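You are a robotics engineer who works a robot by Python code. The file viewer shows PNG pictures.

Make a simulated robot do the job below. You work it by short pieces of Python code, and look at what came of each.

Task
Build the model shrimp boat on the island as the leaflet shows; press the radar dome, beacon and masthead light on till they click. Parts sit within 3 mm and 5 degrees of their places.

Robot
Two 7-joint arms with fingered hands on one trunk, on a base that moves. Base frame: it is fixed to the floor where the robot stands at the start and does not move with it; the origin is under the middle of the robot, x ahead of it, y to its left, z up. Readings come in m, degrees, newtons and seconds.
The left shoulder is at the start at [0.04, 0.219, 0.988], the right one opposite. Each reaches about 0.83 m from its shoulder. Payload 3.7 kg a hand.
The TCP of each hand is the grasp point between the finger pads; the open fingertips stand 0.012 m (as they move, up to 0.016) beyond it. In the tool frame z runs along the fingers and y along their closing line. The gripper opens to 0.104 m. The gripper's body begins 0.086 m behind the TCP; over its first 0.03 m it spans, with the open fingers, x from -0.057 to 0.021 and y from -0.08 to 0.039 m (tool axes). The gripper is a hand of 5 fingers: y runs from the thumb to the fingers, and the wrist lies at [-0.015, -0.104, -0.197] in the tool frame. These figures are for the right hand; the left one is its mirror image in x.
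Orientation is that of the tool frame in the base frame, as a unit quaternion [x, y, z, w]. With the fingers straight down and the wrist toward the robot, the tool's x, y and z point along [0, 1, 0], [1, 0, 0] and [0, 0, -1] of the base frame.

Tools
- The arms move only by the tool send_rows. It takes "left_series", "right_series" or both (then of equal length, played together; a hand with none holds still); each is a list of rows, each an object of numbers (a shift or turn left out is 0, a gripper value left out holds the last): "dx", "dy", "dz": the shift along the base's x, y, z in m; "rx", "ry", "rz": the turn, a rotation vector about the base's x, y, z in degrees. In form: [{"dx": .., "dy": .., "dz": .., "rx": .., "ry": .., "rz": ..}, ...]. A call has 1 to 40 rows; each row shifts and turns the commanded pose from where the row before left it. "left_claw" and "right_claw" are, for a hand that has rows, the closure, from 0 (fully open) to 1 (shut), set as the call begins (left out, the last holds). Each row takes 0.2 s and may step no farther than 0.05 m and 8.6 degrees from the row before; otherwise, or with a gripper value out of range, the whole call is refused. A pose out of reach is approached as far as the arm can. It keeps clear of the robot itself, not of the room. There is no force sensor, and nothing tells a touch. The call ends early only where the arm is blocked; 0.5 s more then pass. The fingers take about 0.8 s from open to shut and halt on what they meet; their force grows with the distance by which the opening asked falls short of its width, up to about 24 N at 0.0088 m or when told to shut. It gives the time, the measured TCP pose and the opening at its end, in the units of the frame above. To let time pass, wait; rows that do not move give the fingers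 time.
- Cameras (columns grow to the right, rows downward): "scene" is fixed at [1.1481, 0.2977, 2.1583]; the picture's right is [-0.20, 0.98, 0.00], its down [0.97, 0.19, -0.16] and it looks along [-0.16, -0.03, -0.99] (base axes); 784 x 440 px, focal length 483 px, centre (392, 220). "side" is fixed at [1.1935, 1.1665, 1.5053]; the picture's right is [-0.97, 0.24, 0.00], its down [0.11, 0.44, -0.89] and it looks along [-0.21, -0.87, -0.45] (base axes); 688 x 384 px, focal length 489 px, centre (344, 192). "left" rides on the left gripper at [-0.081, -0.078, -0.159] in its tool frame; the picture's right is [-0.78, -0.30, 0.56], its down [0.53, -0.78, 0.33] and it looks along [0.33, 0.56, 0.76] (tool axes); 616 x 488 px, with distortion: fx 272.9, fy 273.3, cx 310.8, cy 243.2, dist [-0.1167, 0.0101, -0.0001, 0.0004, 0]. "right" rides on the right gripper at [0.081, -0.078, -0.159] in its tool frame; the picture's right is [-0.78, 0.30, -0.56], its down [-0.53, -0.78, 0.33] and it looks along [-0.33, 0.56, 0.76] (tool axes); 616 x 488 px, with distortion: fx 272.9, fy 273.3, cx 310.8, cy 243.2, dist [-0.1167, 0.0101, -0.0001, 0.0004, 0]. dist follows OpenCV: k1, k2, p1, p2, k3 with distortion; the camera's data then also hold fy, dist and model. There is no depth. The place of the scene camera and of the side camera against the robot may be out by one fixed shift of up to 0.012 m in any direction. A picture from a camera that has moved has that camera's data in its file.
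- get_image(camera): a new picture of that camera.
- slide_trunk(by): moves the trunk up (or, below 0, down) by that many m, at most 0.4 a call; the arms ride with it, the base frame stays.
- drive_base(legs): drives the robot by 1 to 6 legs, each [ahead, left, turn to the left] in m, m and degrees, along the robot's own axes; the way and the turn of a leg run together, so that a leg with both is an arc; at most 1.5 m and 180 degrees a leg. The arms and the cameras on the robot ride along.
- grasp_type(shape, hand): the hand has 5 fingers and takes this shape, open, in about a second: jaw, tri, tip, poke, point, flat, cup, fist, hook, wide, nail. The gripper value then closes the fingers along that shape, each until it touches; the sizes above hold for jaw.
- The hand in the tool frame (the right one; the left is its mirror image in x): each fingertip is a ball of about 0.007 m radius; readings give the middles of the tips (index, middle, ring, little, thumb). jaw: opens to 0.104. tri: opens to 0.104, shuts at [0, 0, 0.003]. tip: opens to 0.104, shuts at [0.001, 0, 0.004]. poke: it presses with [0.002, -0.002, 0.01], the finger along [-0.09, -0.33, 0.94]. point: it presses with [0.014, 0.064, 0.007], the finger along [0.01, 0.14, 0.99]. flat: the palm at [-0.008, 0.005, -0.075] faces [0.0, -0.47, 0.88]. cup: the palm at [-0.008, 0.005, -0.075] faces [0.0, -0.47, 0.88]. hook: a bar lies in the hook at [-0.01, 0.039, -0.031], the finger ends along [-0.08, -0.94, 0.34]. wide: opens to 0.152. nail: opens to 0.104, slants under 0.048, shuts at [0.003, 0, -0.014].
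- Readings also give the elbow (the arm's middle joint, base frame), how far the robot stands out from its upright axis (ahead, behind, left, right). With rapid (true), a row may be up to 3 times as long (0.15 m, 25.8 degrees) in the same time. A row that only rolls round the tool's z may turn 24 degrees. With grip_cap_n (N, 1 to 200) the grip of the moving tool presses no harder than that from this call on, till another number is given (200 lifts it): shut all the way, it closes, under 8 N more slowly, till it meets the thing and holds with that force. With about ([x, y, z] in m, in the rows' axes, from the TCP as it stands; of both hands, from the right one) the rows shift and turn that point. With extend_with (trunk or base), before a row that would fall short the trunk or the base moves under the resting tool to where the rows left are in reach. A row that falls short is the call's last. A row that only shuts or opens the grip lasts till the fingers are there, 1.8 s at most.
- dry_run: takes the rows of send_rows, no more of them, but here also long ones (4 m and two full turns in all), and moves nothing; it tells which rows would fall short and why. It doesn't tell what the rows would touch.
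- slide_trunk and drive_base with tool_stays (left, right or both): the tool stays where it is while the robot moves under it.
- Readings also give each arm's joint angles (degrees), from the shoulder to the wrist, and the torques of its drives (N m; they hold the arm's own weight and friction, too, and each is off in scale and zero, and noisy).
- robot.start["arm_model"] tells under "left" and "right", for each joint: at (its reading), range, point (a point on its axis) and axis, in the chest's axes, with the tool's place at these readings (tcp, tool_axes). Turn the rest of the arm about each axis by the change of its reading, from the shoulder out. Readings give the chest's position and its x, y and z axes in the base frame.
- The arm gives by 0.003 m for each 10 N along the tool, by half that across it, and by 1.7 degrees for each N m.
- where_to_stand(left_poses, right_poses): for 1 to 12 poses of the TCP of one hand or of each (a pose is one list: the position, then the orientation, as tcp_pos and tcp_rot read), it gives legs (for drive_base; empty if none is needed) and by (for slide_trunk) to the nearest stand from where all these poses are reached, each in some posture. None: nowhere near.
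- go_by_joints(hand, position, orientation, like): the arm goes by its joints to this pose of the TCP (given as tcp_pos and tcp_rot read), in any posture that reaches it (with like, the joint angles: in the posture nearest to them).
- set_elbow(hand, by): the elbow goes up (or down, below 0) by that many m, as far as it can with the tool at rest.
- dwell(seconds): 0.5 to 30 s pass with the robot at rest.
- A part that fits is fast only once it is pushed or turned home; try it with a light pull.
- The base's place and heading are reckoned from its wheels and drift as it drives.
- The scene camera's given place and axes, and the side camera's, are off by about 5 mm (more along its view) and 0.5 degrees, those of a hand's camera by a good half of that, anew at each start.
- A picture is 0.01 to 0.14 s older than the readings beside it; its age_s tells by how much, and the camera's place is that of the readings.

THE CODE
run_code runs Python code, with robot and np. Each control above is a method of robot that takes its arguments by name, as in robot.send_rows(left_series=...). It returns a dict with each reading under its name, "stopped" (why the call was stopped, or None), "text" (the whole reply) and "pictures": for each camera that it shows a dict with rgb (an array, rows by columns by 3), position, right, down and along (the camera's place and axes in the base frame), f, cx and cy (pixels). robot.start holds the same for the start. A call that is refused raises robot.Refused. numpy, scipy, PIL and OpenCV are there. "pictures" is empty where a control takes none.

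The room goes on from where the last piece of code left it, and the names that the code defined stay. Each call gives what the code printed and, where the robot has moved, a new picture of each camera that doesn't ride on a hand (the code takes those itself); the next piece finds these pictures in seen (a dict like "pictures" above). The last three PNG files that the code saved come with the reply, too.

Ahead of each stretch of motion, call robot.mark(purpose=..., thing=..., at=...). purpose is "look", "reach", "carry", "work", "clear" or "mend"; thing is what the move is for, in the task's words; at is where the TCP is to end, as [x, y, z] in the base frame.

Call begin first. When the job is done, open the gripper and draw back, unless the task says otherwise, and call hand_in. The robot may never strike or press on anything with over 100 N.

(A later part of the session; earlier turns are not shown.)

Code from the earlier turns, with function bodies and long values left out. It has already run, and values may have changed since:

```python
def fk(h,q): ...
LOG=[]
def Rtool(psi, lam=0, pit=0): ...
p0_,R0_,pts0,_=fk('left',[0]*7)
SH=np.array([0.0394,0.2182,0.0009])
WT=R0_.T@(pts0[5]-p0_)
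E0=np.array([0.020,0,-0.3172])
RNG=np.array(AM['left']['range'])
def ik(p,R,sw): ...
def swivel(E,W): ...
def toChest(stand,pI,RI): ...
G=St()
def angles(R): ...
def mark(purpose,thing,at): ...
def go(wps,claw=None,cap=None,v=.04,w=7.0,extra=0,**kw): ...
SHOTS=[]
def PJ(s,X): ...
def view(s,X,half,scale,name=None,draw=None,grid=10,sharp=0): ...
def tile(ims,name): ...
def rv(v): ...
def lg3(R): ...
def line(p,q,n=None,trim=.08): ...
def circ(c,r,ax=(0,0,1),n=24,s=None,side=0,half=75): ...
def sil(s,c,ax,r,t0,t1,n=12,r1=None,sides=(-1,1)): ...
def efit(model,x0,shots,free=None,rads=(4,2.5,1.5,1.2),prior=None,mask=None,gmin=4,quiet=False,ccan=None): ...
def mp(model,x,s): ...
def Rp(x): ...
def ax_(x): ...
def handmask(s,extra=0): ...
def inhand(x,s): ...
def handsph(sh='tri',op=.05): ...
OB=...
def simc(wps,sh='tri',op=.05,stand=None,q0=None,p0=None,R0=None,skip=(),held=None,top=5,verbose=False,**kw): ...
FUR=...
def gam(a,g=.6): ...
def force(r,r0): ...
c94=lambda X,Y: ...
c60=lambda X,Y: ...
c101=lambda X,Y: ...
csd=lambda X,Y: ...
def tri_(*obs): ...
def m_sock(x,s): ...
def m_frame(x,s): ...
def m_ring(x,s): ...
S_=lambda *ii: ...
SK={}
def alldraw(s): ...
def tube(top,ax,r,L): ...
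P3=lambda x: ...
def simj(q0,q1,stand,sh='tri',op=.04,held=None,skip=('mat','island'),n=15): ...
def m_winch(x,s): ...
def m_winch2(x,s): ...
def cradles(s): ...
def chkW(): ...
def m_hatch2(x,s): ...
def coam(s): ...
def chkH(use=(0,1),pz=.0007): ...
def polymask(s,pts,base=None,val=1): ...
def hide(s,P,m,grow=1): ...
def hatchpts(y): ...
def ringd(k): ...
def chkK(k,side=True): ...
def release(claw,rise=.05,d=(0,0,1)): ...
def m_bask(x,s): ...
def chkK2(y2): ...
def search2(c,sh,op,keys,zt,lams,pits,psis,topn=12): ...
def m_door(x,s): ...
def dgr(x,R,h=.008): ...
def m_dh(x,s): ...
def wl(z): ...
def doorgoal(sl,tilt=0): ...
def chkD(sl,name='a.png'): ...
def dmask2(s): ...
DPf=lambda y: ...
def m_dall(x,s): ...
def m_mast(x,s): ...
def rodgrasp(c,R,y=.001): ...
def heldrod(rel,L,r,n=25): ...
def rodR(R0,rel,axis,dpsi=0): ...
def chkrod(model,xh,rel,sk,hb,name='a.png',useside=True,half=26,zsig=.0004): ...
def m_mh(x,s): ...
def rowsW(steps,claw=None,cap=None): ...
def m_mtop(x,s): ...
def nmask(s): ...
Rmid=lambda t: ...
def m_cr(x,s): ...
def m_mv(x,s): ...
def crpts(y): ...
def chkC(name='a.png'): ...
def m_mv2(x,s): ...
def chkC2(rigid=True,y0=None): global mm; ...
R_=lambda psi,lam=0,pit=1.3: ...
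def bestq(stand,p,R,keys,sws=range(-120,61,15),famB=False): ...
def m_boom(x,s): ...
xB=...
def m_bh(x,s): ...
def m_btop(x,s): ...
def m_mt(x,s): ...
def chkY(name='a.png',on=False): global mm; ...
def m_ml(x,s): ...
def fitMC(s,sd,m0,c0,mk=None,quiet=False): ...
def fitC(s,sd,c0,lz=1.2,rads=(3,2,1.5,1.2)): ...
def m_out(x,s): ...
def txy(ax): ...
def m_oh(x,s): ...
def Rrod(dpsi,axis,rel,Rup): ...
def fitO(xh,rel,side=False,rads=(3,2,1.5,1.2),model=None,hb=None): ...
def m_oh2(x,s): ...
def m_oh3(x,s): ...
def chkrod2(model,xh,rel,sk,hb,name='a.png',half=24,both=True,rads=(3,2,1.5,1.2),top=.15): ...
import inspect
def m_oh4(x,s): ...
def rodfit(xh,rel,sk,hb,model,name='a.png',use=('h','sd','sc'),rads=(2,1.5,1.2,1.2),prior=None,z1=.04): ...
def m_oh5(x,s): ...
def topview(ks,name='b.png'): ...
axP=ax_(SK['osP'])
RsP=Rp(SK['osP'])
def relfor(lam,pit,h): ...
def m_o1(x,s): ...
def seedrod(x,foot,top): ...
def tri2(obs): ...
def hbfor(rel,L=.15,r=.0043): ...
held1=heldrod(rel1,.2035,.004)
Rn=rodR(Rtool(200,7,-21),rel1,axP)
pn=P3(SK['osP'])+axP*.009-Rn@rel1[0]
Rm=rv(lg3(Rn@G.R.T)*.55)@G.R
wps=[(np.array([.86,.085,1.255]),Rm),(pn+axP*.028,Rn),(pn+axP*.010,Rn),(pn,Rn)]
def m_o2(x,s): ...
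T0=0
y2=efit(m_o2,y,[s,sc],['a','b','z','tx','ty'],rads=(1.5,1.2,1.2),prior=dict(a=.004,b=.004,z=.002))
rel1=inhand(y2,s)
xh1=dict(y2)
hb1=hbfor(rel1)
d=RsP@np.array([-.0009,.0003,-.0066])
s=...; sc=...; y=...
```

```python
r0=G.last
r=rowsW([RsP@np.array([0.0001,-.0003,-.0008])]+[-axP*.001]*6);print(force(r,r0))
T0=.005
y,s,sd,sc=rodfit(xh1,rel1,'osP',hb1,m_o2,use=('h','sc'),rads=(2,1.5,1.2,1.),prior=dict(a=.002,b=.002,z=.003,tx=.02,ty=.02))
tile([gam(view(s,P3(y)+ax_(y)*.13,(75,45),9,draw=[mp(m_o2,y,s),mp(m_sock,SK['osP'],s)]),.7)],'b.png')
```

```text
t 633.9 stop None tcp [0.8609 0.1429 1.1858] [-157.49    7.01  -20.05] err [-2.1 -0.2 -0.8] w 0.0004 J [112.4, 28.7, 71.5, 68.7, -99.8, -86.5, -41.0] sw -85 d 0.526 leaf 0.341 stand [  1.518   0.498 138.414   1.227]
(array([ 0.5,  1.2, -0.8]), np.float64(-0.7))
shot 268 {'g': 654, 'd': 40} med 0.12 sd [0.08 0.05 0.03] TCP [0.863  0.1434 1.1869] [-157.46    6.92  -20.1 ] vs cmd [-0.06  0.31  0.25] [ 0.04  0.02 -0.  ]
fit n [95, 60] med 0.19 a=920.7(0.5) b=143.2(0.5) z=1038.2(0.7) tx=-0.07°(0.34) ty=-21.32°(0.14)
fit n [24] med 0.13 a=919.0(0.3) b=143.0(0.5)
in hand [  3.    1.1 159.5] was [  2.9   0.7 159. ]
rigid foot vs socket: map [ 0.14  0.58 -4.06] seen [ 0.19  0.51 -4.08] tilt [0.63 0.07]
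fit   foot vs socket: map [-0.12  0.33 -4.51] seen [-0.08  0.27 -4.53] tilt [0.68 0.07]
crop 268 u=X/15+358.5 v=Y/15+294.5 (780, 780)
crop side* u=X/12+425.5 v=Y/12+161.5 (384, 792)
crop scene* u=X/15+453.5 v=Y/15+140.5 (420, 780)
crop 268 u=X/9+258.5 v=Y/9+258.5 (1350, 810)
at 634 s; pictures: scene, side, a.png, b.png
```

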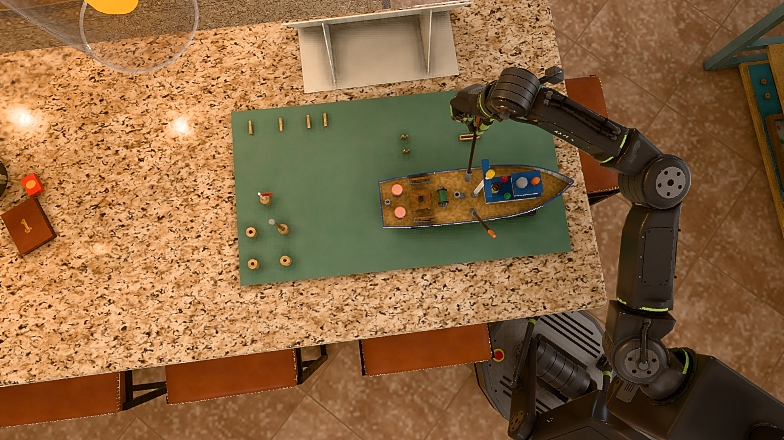

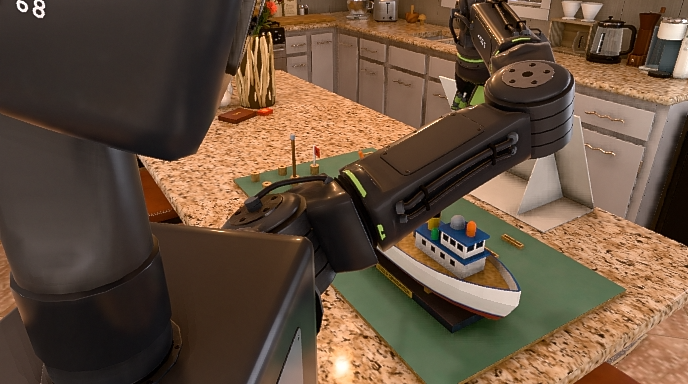

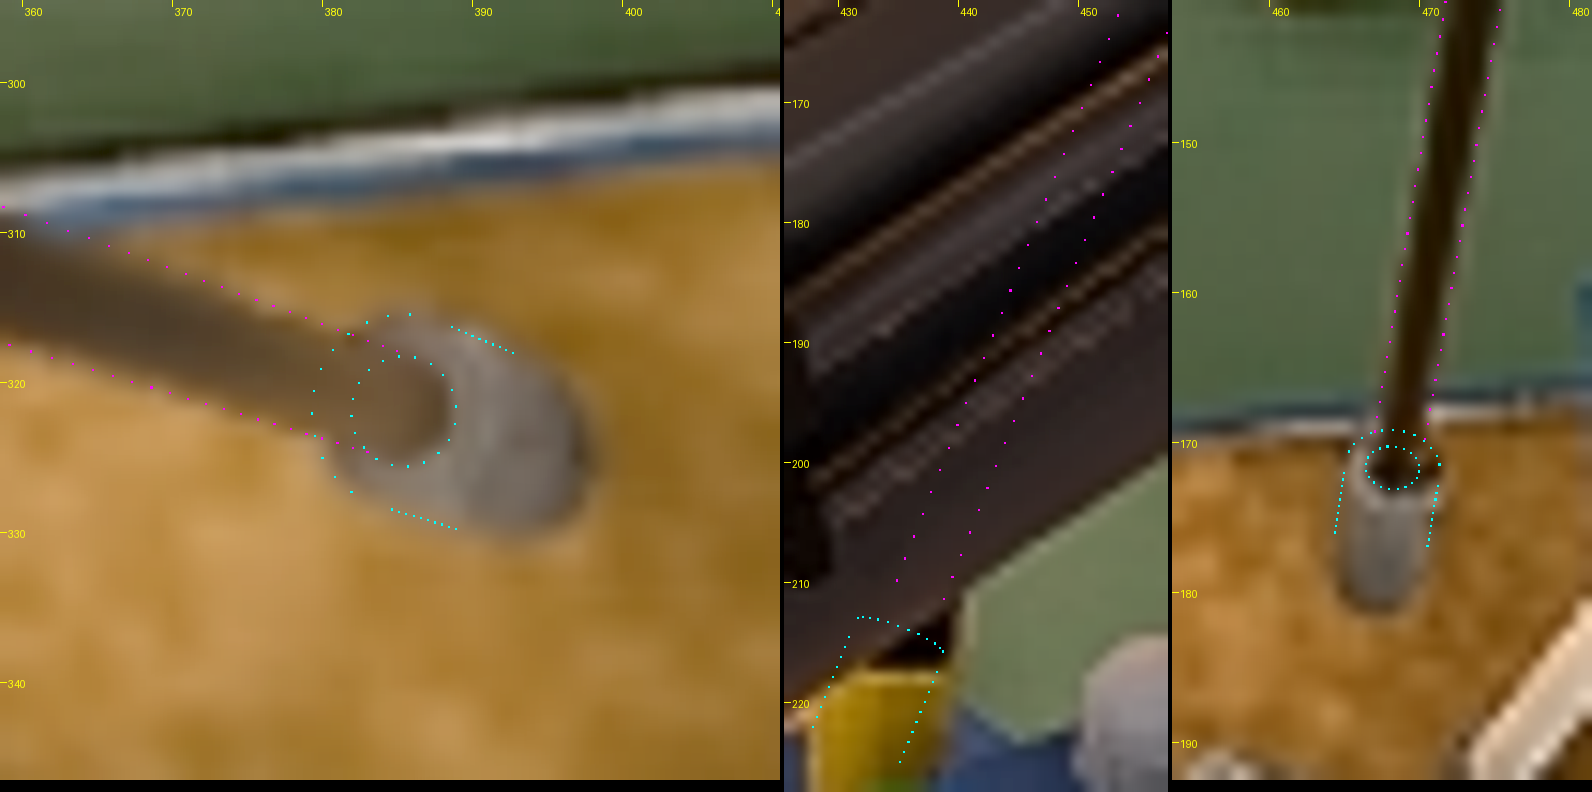

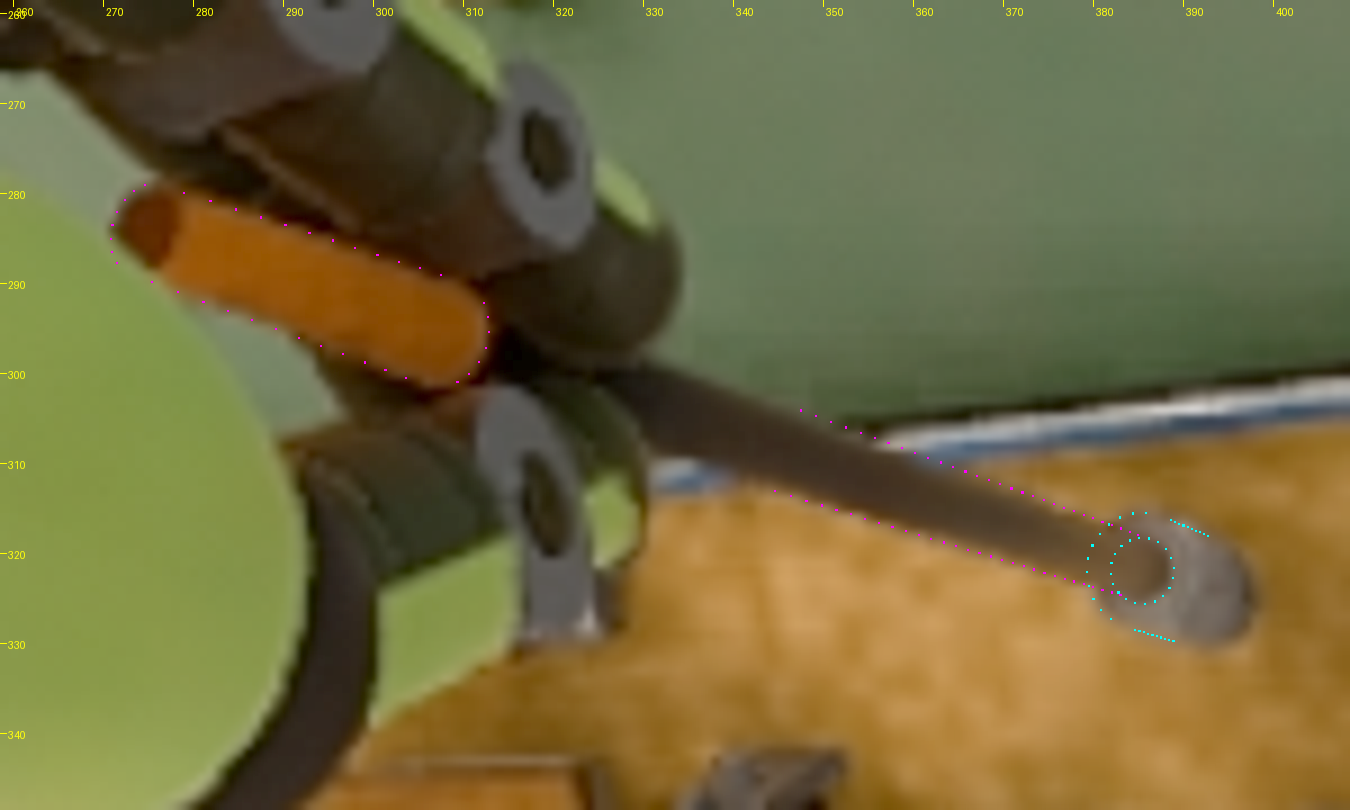

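```python
r0=G.last;mark('work','outrigger',G.p-axP*.0185)
r=rowsW([RsP@np.array([-.0003,-.00005,-.002])]*4+[-axP*.002]*3+[-axP*.0015]*3);print(force(r,r0))
T0=.022
y,s,sd,sc=rodfit(xh1,rel1,'osP',hb1,m_o2,use=('h','sc'),rads=(3,2,1.5,1.2,1.),prior=dict(a=.003,b=.003,z=.005,tx=.02,ty=.02))
tile([gam(view(s,P3(y)+ax_(y)*.14,(75,45),9,draw=[mp(m_o2,y,s),mp(m_sock,SK['osP'],s)]),.7)],'b.png')
```

```text
t 636.4 stop None tcp [0.8685 0.1434 1.1703] [-157.49    7.01  -20.05] err [-0.2  0.2  1. ] w 0.0004 J [111.5, 27.5, 73.9, 72.4, -100.0, -84.1, -43.0] sw -84 d 0.516 leaf 0.337 stand [  1.518   0.498 138.407   1.227]
(array([-0.3, -2. , -3.2]), np.float64(-3.4))
shot 269 {'g': 610, 'd': 34} med 0.14 sd [0.08 0.05 0.03] TCP [0.869  0.1436 1.1702] [-157.46    6.98  -20.05] vs cmd [0.24 0.41 0.94] [-0.07  0.02 -0.02]
fit n [97, 60] med 0.17 a=926.9(0.5) b=143.2(0.6) z=1022.8(0.7) tx=-0.14°(0.35) ty=-21.55°(0.15)
fit n [24] med 0.14 a=919.1(0.2) b=142.8(0.4)
in hand [  3.3   0.5 158.3] was [  2.9   0.7 159. ]
rigid foot vs socket: map [ -0.54   0.57 -21.78] seen [ -0.57   0.7  -21.77] tilt [0.65 0.15]
fit   foot vs socket: map [ -0.14   0.25 -21.08] seen [ -0.17   0.37 -21.07] tilt [0.45 0.14]
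crop 269 u=X/15+353.5 v=Y/15+293.5 (780, 780)
crop side* u=X/12+425.5 v=Y/12+161.5 (384, 792)
crop scene* u=X/15+453.5 v=Y/15+140.5 (420, 780)
crop 269 u=X/9+251.5 v=Y/9+256.5 (1350, 810)
at 636 s; pictures: scene, side, a.png, b.png
```

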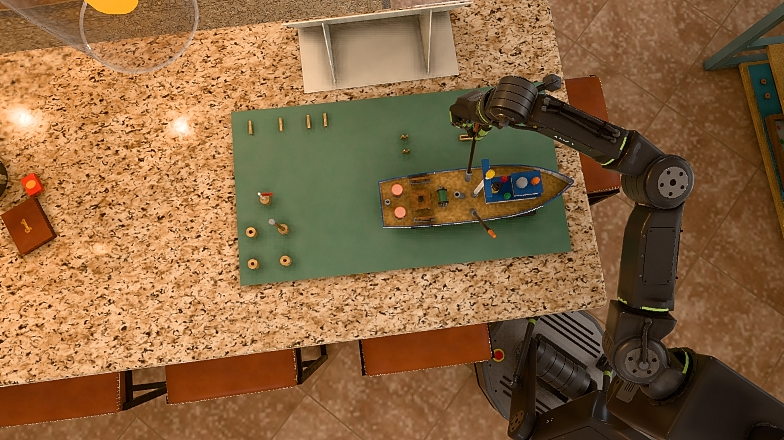

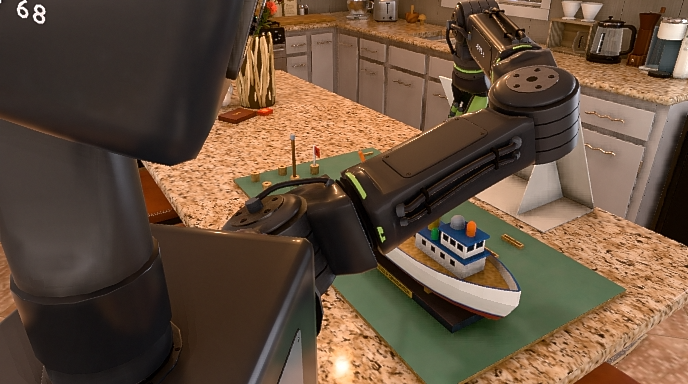

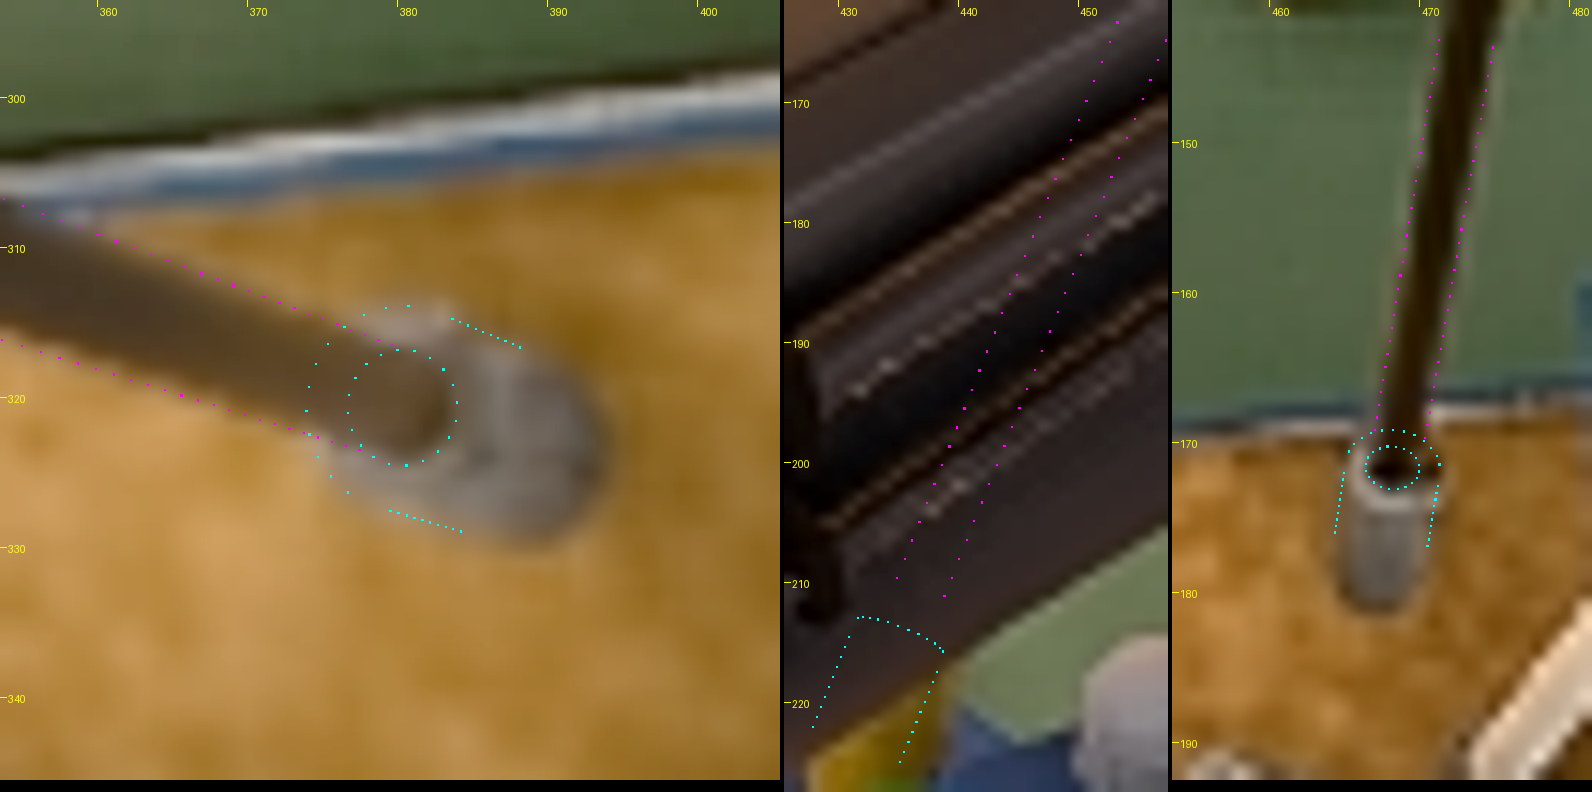

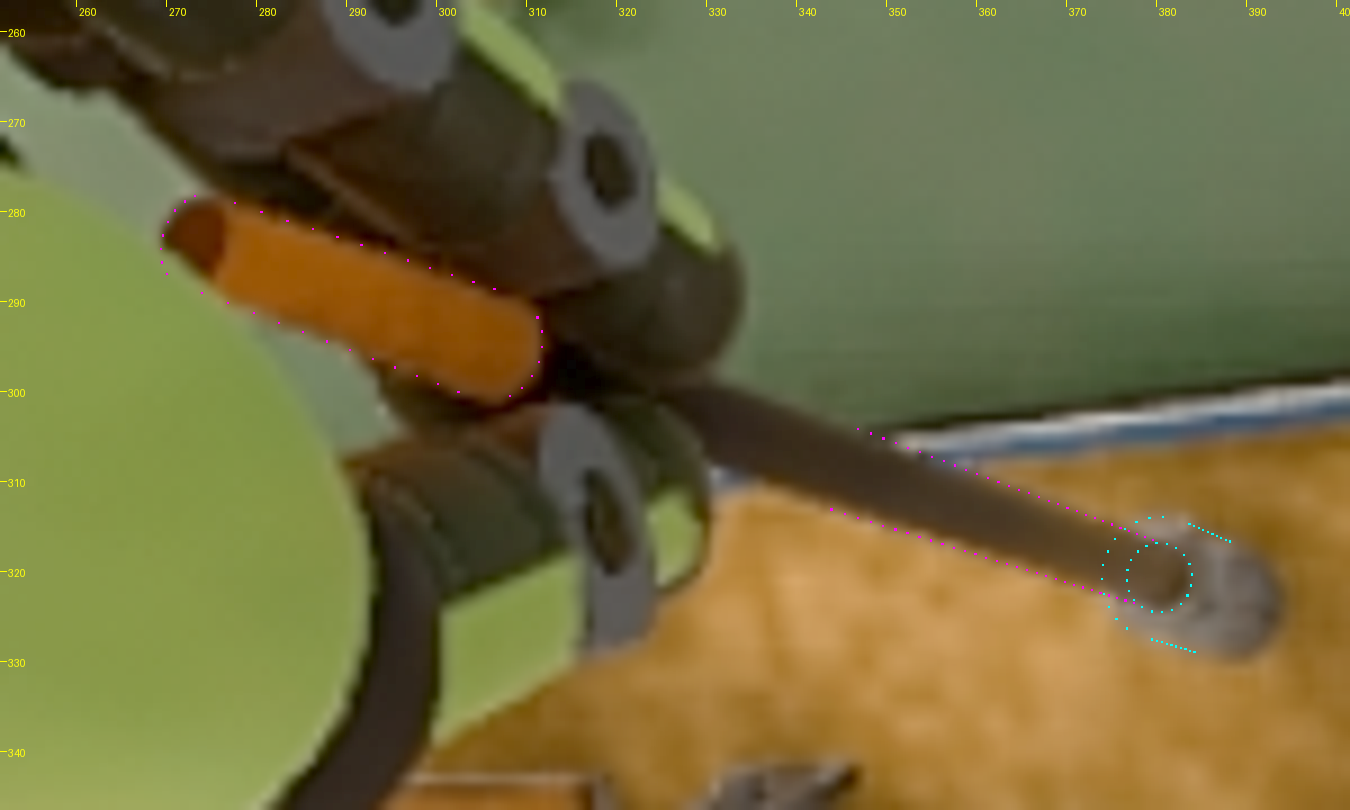

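```python
yP=dict(y);print(OB['flag'],OB['cloth'],OB['boom'],OB['boomcap'],xB,RNG)
F0=np.array([.9088,-.3627,.995]);ims=[]
cands=[]
for k,q in (SHOTS.items() if isinstance(SHOTS,dict) else enumerate(SHOTS)):
    if not isinstance(q,dict) or 'C' not in q or 'dist' not in q: continue
    uv=PJ(q,F0)[0];dd=np.linalg.norm(q['C']-F0)
    if np.isfinite(uv).all() and 30<uv[0]<586 and 30<uv[1]<458 and handmask(q)[int(uv[1]),int(uv[0])]>0 and dd<.42: cands.append((k,round(dd,2),np.round((q['C']-F0)/dd,2).tolist()))
print(cands)
```

```text
('cyl', array([ 0.9088, -0.3627,  0.94  ]), 0.003, 0.07600000000000007) ('box', array([ 0.9075, -0.346 ,  1.004 ]), array([[1., 0., 0.],
       [0., 1., 0.],
       [0., 0., 1.]]), array([0.0015, 0.0145, 0.012 ])) ('cyl', array([ 0.989 , -0.3238,  0.94  ]), 0.0042, 0.13600000000000012) ('cyl', array([ 0.989 , -0.3238,  1.06  ]), 0.006, 0.016000000000000014) {'a': 0.9885668753726454, 'b': -0.4035080614638015, 'z': 0.9335, 'tx': 0.0019080097663152246, 'ty': 0.0015481457254476589, 'r': 0.0042, 'r2': 0.006, 't0': 0.035, 'L': 0.14186722220016118, 'hc': 0.0145} [[ -66.  170.]
 [ -23.  147.]
 [-147.  147.]
 [   2.  144.]
 [-164.  164.]
 [-115.  115.]
 [-172.  172.]]
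[(54, np.float64(0.29), [-0.79, -0.36, 0.49]), (55, np.float64(0.28), [-0.82, -0.38, 0.42]), (58, np.float64(0.27), [-0.75, -0.38, 0.53]), (62, np.float64(0.18), [0.04, -0.65, 0.75]), (63, np.float64(0.15), [0.05, -0.77, 0.63]), (64, np.float64(0.15), [0.05, -0.8, 0.6]), (65, np.float64(0.16), [0.04, -0.73, 0.68]), (68, np.float64(0.37), [-0.22, -0.19, 0.96]), (70, np.float64(0.42), [0.03, 0.44, 0.9]), (71, np.float64(0.34), [-0.01, 0.23, 0.97]), (72, np.float64(0.23), [-0.02, 0.34, 0.94]), (73, np.float64(0.16), [-0.02, 0.49, 0.87]), (74, np.float64(0.14), [-0.05, 0.62, 0.78]), (75, np.float64(0.14), [-0.05, 0.62, 0.78]), (76, np.float64(0.17), [0.03, 0.75, 0.66]), (77, np.float64(0.27), [0.33, 0.7, 0.63]), (78, np.float64(0.25), [0.36, 0.74, 0.56]), (79, np.float64(0.23), [0.35, 0.76, 0.55]), (80, np.float64(0.24), [0.33, 0.73, 0.6]), (81, np.float64(0.24), [0.34, 0.73, 0.6]), (82, np.float64(0.2), [0.3, 0.74, 0.6]), (84, np.float64(0.21), [0.29, 0.71, 0.64]), (85, np.float64(0.21), [0.29, 0.71, 0.64]), (87, np.float64(0.31), [0.4, 0.78, 0.47]), (88, np.float64(0.28), [0.43, 0.8, 0.42]), (89, np.float64(0.28), [0.44, 0.81, 0.39]), (144, np.float64(0.4), [0.12, 0.54, 0.83]), (188, np.float64(0.42), [0.31, 0.43, 0.85]), (189, np.float64(0.3), [0.33, 0.51, 0.79]), (190, np.float64(0.3), [0.33, 0.51, 0.79]), (191, np.float64(0.34), [0.29, 0.45, 0.84]), (222, np.float64(0.38), [0.51, -0.16, 0.84]), (247, np.float64(0.34), [0.5, 0.46, 0.73]), (248, np.float64(0.37), [0.46, 0.42, 0.78]), (261, np.float64(0.41), [0.6, 0.09, 0.8]), (262, np.float64(0.35), [0.68, 0.1, 0.72]), (263, np.float64(0.36), [0.68, 0.1, 0.72])]
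at 636 s; pictures: none, as the robot has not moved
```

```python
ims=[]
for k in (55,63,78,262):
    q=SHOTS[k];dd=np.linalg.norm(q['C']-F0);h=int(.05*273/dd)
    ims.append(gam(view(q,F0+[0,.008,-.008],h,200/h),.8))
tile(ims,'a.png')
from PIL import Image
import glob;print(sorted(glob.glob('*.png'))[:80])
```

```text
crop 55 u=X/4.16667+172.5 v=Y/4.16667+129.5 (400, 400)
crop 63 u=X/2.27273+211.5 v=Y/2.27273+94.5 (400, 400)
crop 78 u=X/3.63636+499.5 v=Y/3.63636+199.5 (400, 400)
crop 262 u=X/5.26316+330.5 v=Y/5.26316+153.5 (400, 400)
['a.png', 'b.png', 'l.png', 'leafL.png', 'leafR.png', 'left.png', 'right.png', 'sc.png', 'scene.png', 'sd.png', 'side.png', 'top.png']
at 636 s; pictures: a.png
```

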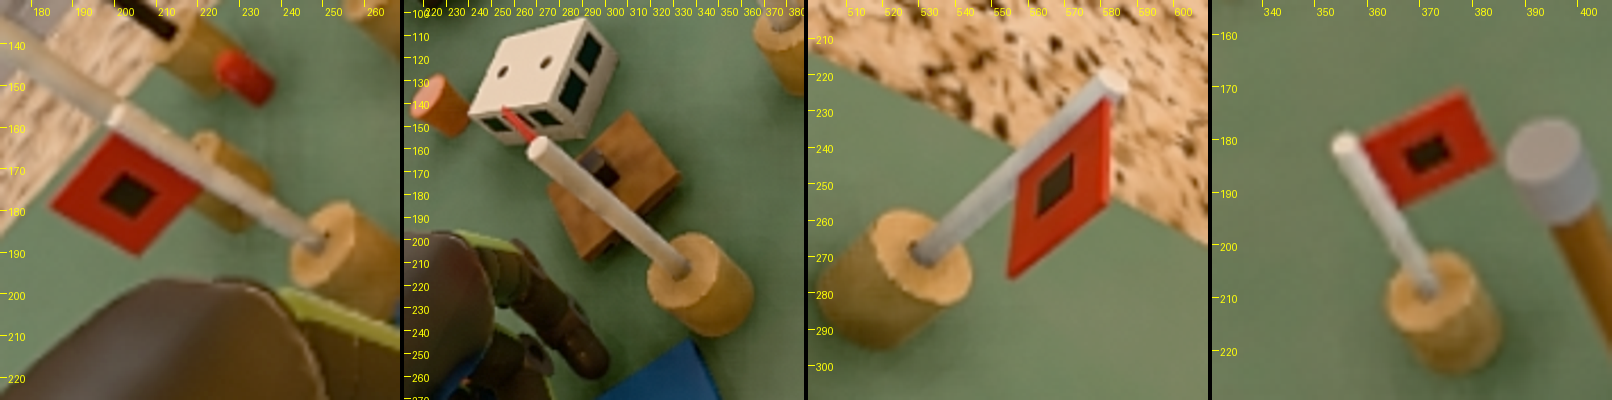

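```python
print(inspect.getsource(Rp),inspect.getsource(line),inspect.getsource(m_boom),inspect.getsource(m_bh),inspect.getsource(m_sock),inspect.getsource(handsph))
def m_flag(x,s):
    M=Rp(x);ax=M[:,2];u=M[:,0];n=M[:,1];c=P3(x);L=x['L'];sg=np.sign((s['C']-c)@n)
    z0,z1,w=L-x['d1']-x['h'],L-x['d1'],x['w'];t=x['t']/2
    P=lambda a,z,k:c+u*a+ax*z+n*k*t
    out=sil(s,c,ax,x['r'],x['t0'],z0-.004,12)+[circ(c+ax*L,x['r'],ax,16,s,-1,70)]
    su=np.sign((s['C']-P(w,z0,0))@u)
    out+=[line(P(.008,z1,-sg),P(w-.002,z1,-sg),8,0),line(P(.008,z0,sg),P(w-.002,z0,sg),8,0),line(P(w,z0+.002,-sg*su),P(w,z1-.002,-sg*su),8,0)]
    return out
xF=dict(a=.9088,b=-.3627,z=.9335,tx=0.,ty=0.,yaw=np.radians(93),r=.003,L=.083,d1=.002,h=.022,w=.031,t=.0015,t0=.027)
shs=[SHOTS[k] for k in (55,78,262,247,248,222)]
xF=efit(m_flag,xF,shs,['a','b','yaw','r','L','d1','h','w'],rads=(4,3,2,1.5,1.2))
xF=efit(m_flag,xF,shs,['a','b','yaw','r','L','d1','h','w','t','tx','ty'],rads=(1.5,1.2))
ims=[]
for q in shs[:4]:
    dd=np.linalg.norm(q['C']-F0);h=int(.04*273/dd)
    ims.append(gam(view(q,F0+[0,.008,-.005],h,200/h,draw=[mp(m_flag,xF,q)]),.8))
tile(ims,'a.png')
```

```text
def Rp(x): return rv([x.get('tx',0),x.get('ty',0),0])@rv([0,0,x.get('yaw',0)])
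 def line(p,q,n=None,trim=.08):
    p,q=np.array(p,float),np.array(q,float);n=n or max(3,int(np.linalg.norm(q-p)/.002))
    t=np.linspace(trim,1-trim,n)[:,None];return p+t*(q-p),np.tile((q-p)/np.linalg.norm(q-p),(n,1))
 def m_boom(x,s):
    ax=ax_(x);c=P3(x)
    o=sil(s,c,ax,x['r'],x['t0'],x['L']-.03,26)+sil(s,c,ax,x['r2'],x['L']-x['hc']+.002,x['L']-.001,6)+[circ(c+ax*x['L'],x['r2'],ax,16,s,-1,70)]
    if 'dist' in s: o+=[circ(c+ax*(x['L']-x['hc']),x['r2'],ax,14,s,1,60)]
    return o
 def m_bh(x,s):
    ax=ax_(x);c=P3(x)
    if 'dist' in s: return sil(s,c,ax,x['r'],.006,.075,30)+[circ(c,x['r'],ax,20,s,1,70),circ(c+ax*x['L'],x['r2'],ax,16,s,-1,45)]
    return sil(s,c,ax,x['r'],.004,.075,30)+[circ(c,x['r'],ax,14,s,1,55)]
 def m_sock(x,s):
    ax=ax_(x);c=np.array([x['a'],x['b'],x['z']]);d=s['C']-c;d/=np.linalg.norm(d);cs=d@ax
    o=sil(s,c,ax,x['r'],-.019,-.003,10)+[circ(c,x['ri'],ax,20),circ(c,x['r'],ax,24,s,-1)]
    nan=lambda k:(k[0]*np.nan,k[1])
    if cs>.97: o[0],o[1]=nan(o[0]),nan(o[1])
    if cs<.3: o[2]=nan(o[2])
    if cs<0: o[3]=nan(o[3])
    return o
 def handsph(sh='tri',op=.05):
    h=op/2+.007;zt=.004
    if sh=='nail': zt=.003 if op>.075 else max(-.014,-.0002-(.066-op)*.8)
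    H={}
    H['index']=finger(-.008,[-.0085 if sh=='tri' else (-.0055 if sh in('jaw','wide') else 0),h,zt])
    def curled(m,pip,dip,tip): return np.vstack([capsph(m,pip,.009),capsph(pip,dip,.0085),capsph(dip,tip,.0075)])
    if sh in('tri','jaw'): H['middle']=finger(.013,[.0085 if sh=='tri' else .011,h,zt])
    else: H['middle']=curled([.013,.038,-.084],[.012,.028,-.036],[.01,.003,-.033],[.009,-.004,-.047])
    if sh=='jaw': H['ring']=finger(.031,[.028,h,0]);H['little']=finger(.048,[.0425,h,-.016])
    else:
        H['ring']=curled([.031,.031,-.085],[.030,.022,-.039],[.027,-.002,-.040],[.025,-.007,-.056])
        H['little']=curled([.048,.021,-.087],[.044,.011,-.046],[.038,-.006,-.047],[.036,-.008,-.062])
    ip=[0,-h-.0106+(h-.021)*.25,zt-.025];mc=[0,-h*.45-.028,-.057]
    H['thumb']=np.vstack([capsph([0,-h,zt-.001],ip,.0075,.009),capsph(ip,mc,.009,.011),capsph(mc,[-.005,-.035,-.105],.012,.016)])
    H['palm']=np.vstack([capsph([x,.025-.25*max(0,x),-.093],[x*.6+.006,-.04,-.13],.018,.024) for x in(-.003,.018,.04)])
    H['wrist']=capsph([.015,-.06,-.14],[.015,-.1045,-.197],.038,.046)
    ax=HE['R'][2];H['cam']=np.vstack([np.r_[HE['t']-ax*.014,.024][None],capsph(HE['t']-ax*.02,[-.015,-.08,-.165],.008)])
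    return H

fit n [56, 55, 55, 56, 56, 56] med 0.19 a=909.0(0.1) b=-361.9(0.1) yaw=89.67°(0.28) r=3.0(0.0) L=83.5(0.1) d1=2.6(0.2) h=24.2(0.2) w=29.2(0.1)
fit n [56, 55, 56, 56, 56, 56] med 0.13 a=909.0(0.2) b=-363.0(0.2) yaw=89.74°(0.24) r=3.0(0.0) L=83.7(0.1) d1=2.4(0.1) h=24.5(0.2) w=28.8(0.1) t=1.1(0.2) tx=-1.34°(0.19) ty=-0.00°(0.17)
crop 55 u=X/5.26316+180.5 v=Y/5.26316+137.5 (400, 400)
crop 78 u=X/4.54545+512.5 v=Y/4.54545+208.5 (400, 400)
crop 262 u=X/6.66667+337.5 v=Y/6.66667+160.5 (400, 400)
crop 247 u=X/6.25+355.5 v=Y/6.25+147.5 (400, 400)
at 636 s; pictures: a.png
```

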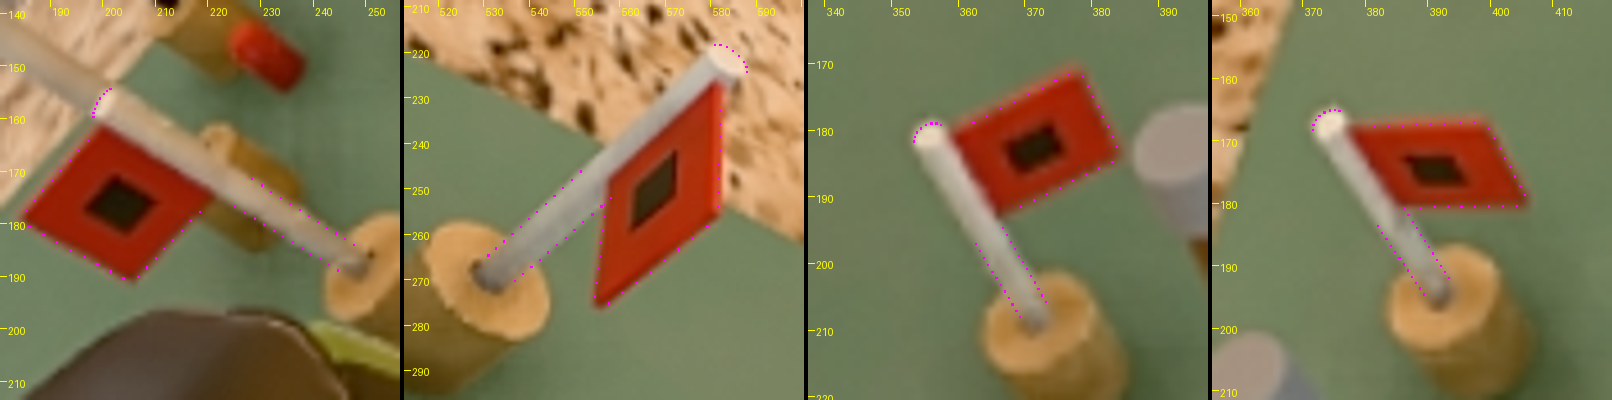

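View /workdir/runs/start0/leafR.png

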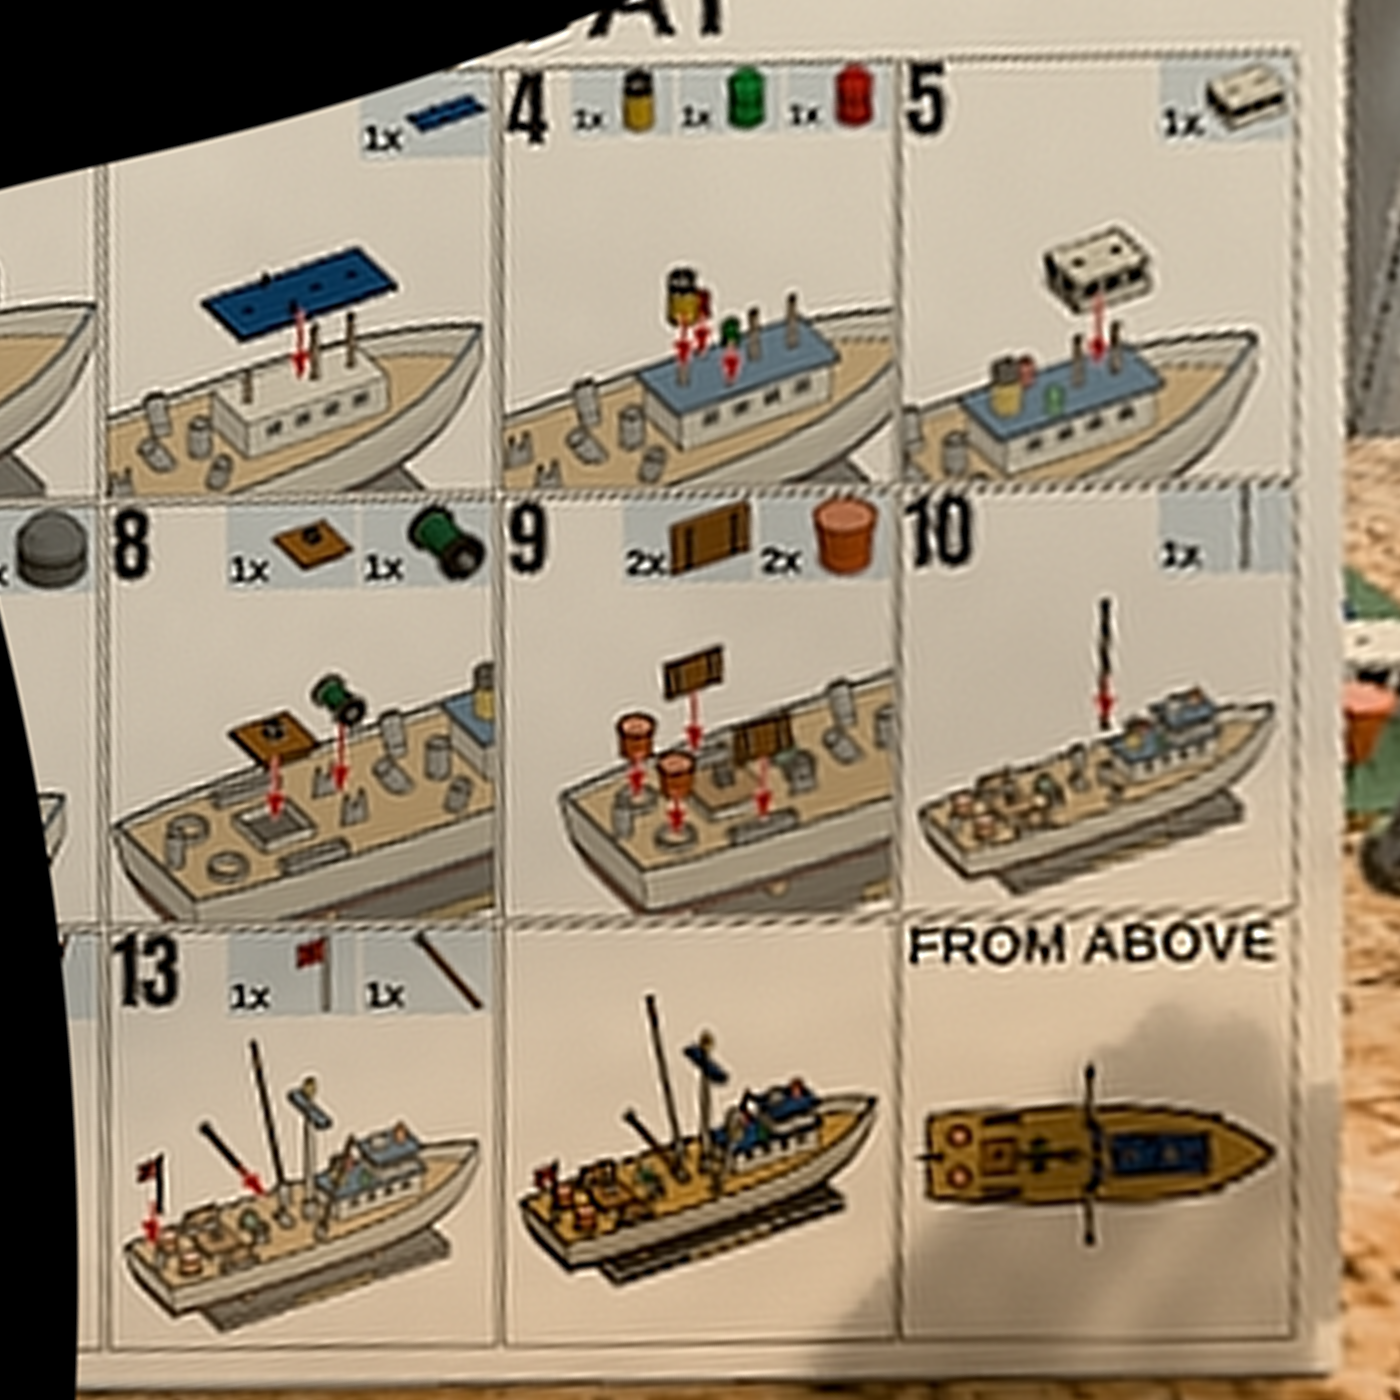

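```python
print(FUR, SH, [ (k['left_shape'],k['left_gripper_width'],k['left_fingertips']) for k in LOG if k.get('left_shape')=='tip'][:60:6])
tP=P3(yP)+ax_(yP)*.2035;OB['outP']=tube(tP,ax_(yP),.0042,.185)
axB=ax_(SK['boom']);RsB=Rp(SK['boom'])
OBb=tube(P3(SK['boom'])+axB*.121,axB,.006,.12)
cF=P3(xF)+ax_(xF)*.076;cFs=np.array([.9688,-.0565,1.023+.076])
keys=['island','hull','mast','yellow','cross','outS','outP','leaf']
out=[]
for b in (-.3,-.22,-.14):
  for th in (85,100,115):
    st=(1.70,b,th,1.2254)
    for lam in (10,20,30):
      for psi in (205,220):
        R1=Rtool(psi,lam,0);R2=Rtool(psi-180,lam,0)
        b1=bestq(st,cF-R1@[0,0,.004],R1,keys,sws=range(-150,91,15));b2=bestq(st,cFs-R2@[0,0,.004],R2,keys,sws=range(-150,91,15))
        if b1 and b2: out.append((min(b1[0],b2[0]),b,th,lam,psi,b1[1:],b2[1:]))
out.sort(key=lambda x:-x[0])
for o in out[:12]: print(round(o[0],2),*o[1:])
```

```text
{'isl': ('box', array([ 0.819, -1.2  ,  0.5  ]), array([[1., 0., 0.],
       [0., 1., 0.],
       [0., 0., 1.]]), array([0.441, 1.665, 0.5  ])), 'endstool': ('box', array([0.73, 0.55, 0.5 ]), array([[1., 0., 0.],
       [0., 1., 0.],
       [0., 0., 1.]]), array([0.22, 0.17, 0.5 ])), 'st1': ('box', array([1.3   , 0.0125, 0.5   ]), array([[1., 0., 0.],
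       [0., 1., 0.],
       [0., 0., 1.]]), array([0.13, 0.21, 0.5 ])), 'st2': ('box', array([ 1.3  , -0.575,  0.5  ]), array([[1., 0., 0.],
       [0., 1., 0.],
       [0., 0., 1.]]), array([0.13 , 0.205, 0.5  ])), 'table': ('box', array([1.15, 2.  , 0.5 ]), array([[1., 0., 0.],
       [0., 1., 0.],
       [0., 0., 1.]]), array([0.95, 0.5 , 0.5 ])), 'counter': ('box', array([-1.03, -0.5 ,  0.5 ]), array([[1., 0., 0.],
       [0., 1., 0.],
       [0., 0., 1.]]), array([0.5, 2. , 0.5]))} [0.0394 0.2182 0.0009] [('tip', 0.1035, [[-0.0001, 0.0584, 0.0013], [0.0079, -0.0029, -0.0438], [0.0251, -0.0065, -0.0559], [0.0355, -0.0074, -0.0622], [-0.0005, -0.059, 0.0021]]), ('tip', 0.0231, [[0.0002, 0.0191, 0.0038], [0.0081, -0.0044, -0.0474], [0.0252, -0.0063, -0.0554], [0.0366, -0.0089, -0.0622], [-0.0001, -0.0208, 0.0028]]), ('tip', 0.0041, [[-0.0011, 0.0098, 0.005], [0.0084, -0.0042, -0.0527], [0.0255, -0.0054, -0.0612], [0.0358, -0.0068, -0.0665], [0.0003, -0.0131, 0.0041]])]
at 636 s; pictures: none, as the robot has not moved
```

```python
print(E0,F0,WT,R0_)
_,_,pts,_=fk('left',[0,0,0,0,0,0,0]);print(np.array(pts))
FL0=np.array([.9088,-.3627,.995])
F0=pts[5]-pts[3];print(F0,pts[3]-SH)
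q=G.last['left_joint angles'];p_,R__,pts,_=fk('left',q);print(q,ik(p_,R__,swivel(pts[3],pts[5]))[0])
```

```text
[ 0.02    0.     -0.3172] [ 0.9088 -0.3627  0.995 ] [ 0.015  -0.1045 -0.1973] [[ 0.0002  0.7991 -0.6012]
 [ 1.      0.0004  0.0009]
 [ 0.001  -0.6012 -0.7991]]
[[ 0.0393  0.1496  0.0008]
 [ 0.0392  0.2181  0.0009]
 [ 0.0394  0.2182 -0.0943]
 [ 0.0595  0.2184 -0.3163]
 [ 0.0396  0.2185 -0.41  ]
 [ 0.0397  0.2187 -0.6092]
 [ 0.0397  0.2187 -0.6642]]
[-0.0198  0.0003 -0.2929] [ 0.0201  0.0002 -0.3172]
[111.5, 27.5, 73.9, 72.4, -100.0, -84.1, -43.0] [(np.float64(30.770169905092715), array([111.553 ,  27.4404,  73.7766,  72.4442, -99.9632, -84.2298, -43.0077])), (np.float64(30.770169905092715), array([111.553 ,  27.4404,  73.7766,  72.4442,  80.0368,  84.2298, 136.9923])), (np.float64(-5.559588709425384), array([ -68.447 ,  152.5596, -106.2234,   72.4442,  -99.9632,  -84.2298,  -43.0077])), (np.float64(-5.559588709425384), array([ -68.447 ,  152.5596, -106.2234,   72.4442,   80.0368,   84.2298,  136.9923]))]
at 636 s; pictures: none, as the robot has not moved
```

```python
F0=np.array([-.02,0,-.2929])
keysF=['island','hull','mast','yellow','cross','outS','outP','leaf']
outF=[]
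for b in (-.3,-.22,-.14):
  for th in (85,100,115):
    st=(1.70,b,th,1.2254)
    for lam in (10,20,30):
      for psi in (205,220):
        Ra=Rtool(psi,lam,0);Rb=Rtool(psi-180,lam,0)
        b1=bestq(st,cF-Ra@[0,0,.004],Ra,keysF,sws=range(-150,91,15));b2=bestq(st,cFs-Rb@[0,0,.004],Rb,keysF,sws=range(-150,91,15))
        if b1 and b2: outF.append((min(b1[0],b2[0]),b,th,lam,psi,b1[1:],b2[1:]))
outF.sort(key=lambda x:-x[0])
for o in outF[:14]: print(round(o[0],2),*o[1:])
```

```text
1.16 -0.3 100 30 220 (-120, 41, 117, np.float64(0.552), array([ 66.,  45.,  82.,  59., -99., -74.,  12.])) (90, 29, 235, np.float64(0.547), array([  57.,   99.,  -55.,   61.,  135.,  -75., -111.]))
1.1 -0.3 85 30 220 (-135, 37, 102, np.float64(0.555), array([ 36.,  62., 101.,  57., -84., -78.,   8.])) (90, 28, 235, np.float64(0.546), array([  80.,  119.,  -78.,   61.,  136.,  -79., -116.]))
1.09 -0.22 100 30 220 (-120, 46, 103, np.float64(0.547), array([ 62.,  51.,  88.,  61., -95., -69.,   4.])) (90, 27, 235, np.float64(0.537), array([  74.,  109.,  -72.,   65.,  137.,  -79., -116.]))
1.06 -0.14 115 30 220 (-135, 39, 93, np.float64(0.555), array([ 59.,  43.,  72.,  57., -82., -76.,   4.])) (90, 27, 235, np.float64(0.543), array([  41.,   97.,  -38.,   62.,  137.,  -81., -119.]))
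1.04 -0.22 100 20 220 (-105, 55, 130, np.float64(0.526), array([ 74.,  50.,  91.,  69., -96., -60.,  -1.])) (90, 26, 238, np.float64(0.561), array([  60.,  102.,  -58.,   54.,  134.,  -89., -111.]))
1.02 -0.14 100 30 220 (-150, 35, 81, np.float64(0.554), array([ 28.,  59.,  92.,  58., -66., -80.,   1.])) (90, 26, 235, np.float64(0.538), array([  79.,  117.,  -77.,   64.,  138.,  -85., -122.]))
0.94 -0.14 115 20 220 (-120, 47, 111, np.float64(0.535), array([ 67.,  41.,  80.,  65., -83., -68.,  -1.])) (90, 24, 238, np.float64(0.566), array([ -27.,   97.,   30.,   52.,  134.,  -91., -114.]))
0.88 -0.3 115 30 220 (-150, 23, 133, np.float64(0.569), array([ 60.,  35.,  51.,  50., -76., -92.,  21.])) (90, 30, 235, np.float64(0.568), array([ 106.,   72., -103.,   51.,  134.,  -74., -111.]))
0.85 -0.22 85 20 220 (-90, 49, 150, np.float64(0.54), array([  82.,   74.,   98.,   63., -107.,  -50.,   -2.])) (90, 21, 237, np.float64(0.566), array([  78.,  121.,  -77.,   52.,  135.,  -94., -116.]))
0.84 -0.14 100 20 220 (-120, 49, 106, np.float64(0.537), array([ 55.,  60.,  96.,  65., -79., -66.,  -7.])) (90, 21, 237, np.float64(0.559), array([  72.,  110.,  -70.,   55.,  135.,  -94., -117.]))
0.82 -0.3 85 20 220 (-105, 48, 134, np.float64(0.533), array([ 67.,  63.,  99.,  66., -98., -61.,   3.])) (-15, 21, 238, np.float64(0.571), array([ -16.,  121.,  -88.,   49., -127.,  -92., -151.]))
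0.82 -0.22 100 30 205 (-105, 55, 118, np.float64(0.513), array([ 73.,  46.,  92.,  73., -93., -53., -19.])) (90, 20, 231, np.float64(0.571), array([  63.,  101.,  -61.,   49.,  139.,  -95., -131.]))
0.76 -0.22 85 30 220 (-120, 30, 104, np.float64(0.558), array([ 36.,  70., 117.,  56., -93., -66.,   2.])) (90, 19, 235, np.float64(0.544), array([  82.,  128.,  -81.,   62.,  138.,  -84., -121.]))
0.75 -0.22 115 30 220 (-135, 35, 110, np.float64(0.556), array([ 62.,  36.,  67.,  57., -86., -80.,  11.])) (90, 19, 235, np.float64(0.55), array([ -47.,   97.,   50.,   59.,  136.,  -77., -113.]))
at 636 s; pictures: none, as the robot has not moved
```

```python
def famlist(st,p,R,sws=range(-135,46,15)):
    pc,Rc_=toChest(st,p,R);o=[]
    for sw in sws:
        s_=ik(pc,Rc_,sw)
        if s_ is None: return []
        for m,q in s_[0]:
            if q[5]<=0 and q[2]>0 and -23<q[1]<147: o.append((sw,round(m),np.round(q),round(float(np.linalg.norm(s_[2]-SH)),3)))
    return o
outF=[]
for (a,b) in ((1.685,-.285),(1.70,-.2),(1.70,-.38),(1.70,-.1)):
  for th in (90,100,110,120):
    st=(a,b,th,1.2254)
    for lam in (15,25,35,45):
      for psi in (210,220):
        Ra=Rtool(psi,lam,0);Rb=Rtool(psi-180,lam,0)
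        l1=famlist(st,cF-Ra@[0,0,.004],Ra);l2=famlist(st,cFs-Rb@[0,0,.004],Rb)
        if l1 and l2:
            b1=max(l1,key=lambda x:x[1]);b2=max(l2,key=lambda x:x[1])
            outF.append((min(b1[1]/25,b2[1]/25,(.6-b1[3])/.04,(.6-b2[3])/.04),a,b,th,lam,psi,b1,b2))
outF.sort(key=lambda x:-x[0])
for o in outF[:14]: print(round(o[0],2),*o[1:])
```

```text
0.75 1.685 -0.285 100 15 220 (-90, 54, array([  88.,   40.,   93.,   78., -105.,  -52.,    2.]), 0.499) (-15, 24, array([ 139.,   48.,  122.,   50., -129.,  -91., -144.]), 0.57)
0.7 1.7 -0.2 100 15 220 (-105, 55, array([ 73.,  53.,  92.,  72., -88., -59.,  -6.]), 0.518) (-15, 19, array([ 147.,   54.,  111.,   49., -132.,  -96., -151.]), 0.572)
0.68 1.685 -0.285 90 15 220 (-90, 53, array([  87.,   55.,   94.,   77., -102.,  -51.,   -3.]), 0.503) (-30, 17, array([ 144.,   54.,   98.,   52., -117.,  -98., -152.]), 0.566)
0.68 1.7 -0.1 110 15 220 (-105, 56, array([ 74.,  52.,  91.,  66., -85., -58., -11.]), 0.533) (0, 17, array([ 151.,   55.,  124.,   48., -147.,  -95., -150.]), 0.573)
0.65 1.685 -0.285 120 25 220 (-105, 42, array([  80.,   19.,   82.,   60., -111.,  -69.,   19.]), 0.548) (-45, 20, array([ 114.,   22.,  121.,   48.,  -94.,  -95., -150.]), 0.574)
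0.65 1.7 -0.38 90 25 220 (-105, 47, array([  75.,   50.,   90.,   60., -110.,  -68.,   17.]), 0.549) (-15, 24, array([ 144.,   54.,  115.,   48., -121.,  -84., -148.]), 0.574)
0.64 1.685 -0.285 100 25 210 (-105, 57, array([ 75.,  39.,  89.,  77., -96., -58.,  -9.]), 0.502) (0, 16, array([ 149.,   52.,  127.,   53., -139.,  -87., -156.]), 0.564)
0.64 1.685 -0.285 100 25 220 (-105, 52, array([  76.,   41.,   89.,   70., -105.,  -63.,    7.]), 0.523) (0, 16, array([ 154.,   49.,  123.,   63., -136.,  -77., -153.]), 0.542)
0.64 1.685 -0.285 110 25 220 (-105, 49, array([  78.,   29.,   85.,   67., -108.,  -66.,   12.]), 0.531) (-30, 16, array([ 126.,   33.,  123.,   57., -108.,  -89., -156.]), 0.554)
0.64 1.7 -0.2 110 25 220 (-105, 53, array([  77.,   40.,   87.,   64., -104.,  -62.,    5.]), 0.539) (0, 16, array([ 147.,   48.,  131.,   58., -138.,  -82., -154.]), 0.553)
0.6 1.7 -0.2 120 25 220 (-105, 51, array([  79.,   28.,   83.,   59., -107.,  -64.,   11.]), 0.55) (-30, 15, array([ 122.,   32.,  127.,   51., -110.,  -94., -157.]), 0.568)
0.56 1.685 -0.285 110 25 210 (-105, 49, array([  77.,   26.,   85.,   75., -100.,  -60.,   -3.]), 0.509) (-30, 14, array([ 123.,   38.,  125.,   47., -111.,  -97., -158.]), 0.576)
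0.53 1.7 -0.2 110 15 220 (-105, 55, array([ 77.,  39.,  87.,  72., -91., -60.,  -2.]), 0.518) (-15, 18, array([ 133.,   47.,  129.,   45., -131.,  -95., -146.]), 0.579)
0.48 1.7 -0.2 90 15 220 (-90, 52, array([ 85.,  69.,  95.,  68., -99., -50.,  -8.]), 0.528) (-30, 12, array([ 155.,   60.,   84.,   48., -121., -103., -157.]), 0.573)
at 636 s; pictures: none, as the robot has not moved
```

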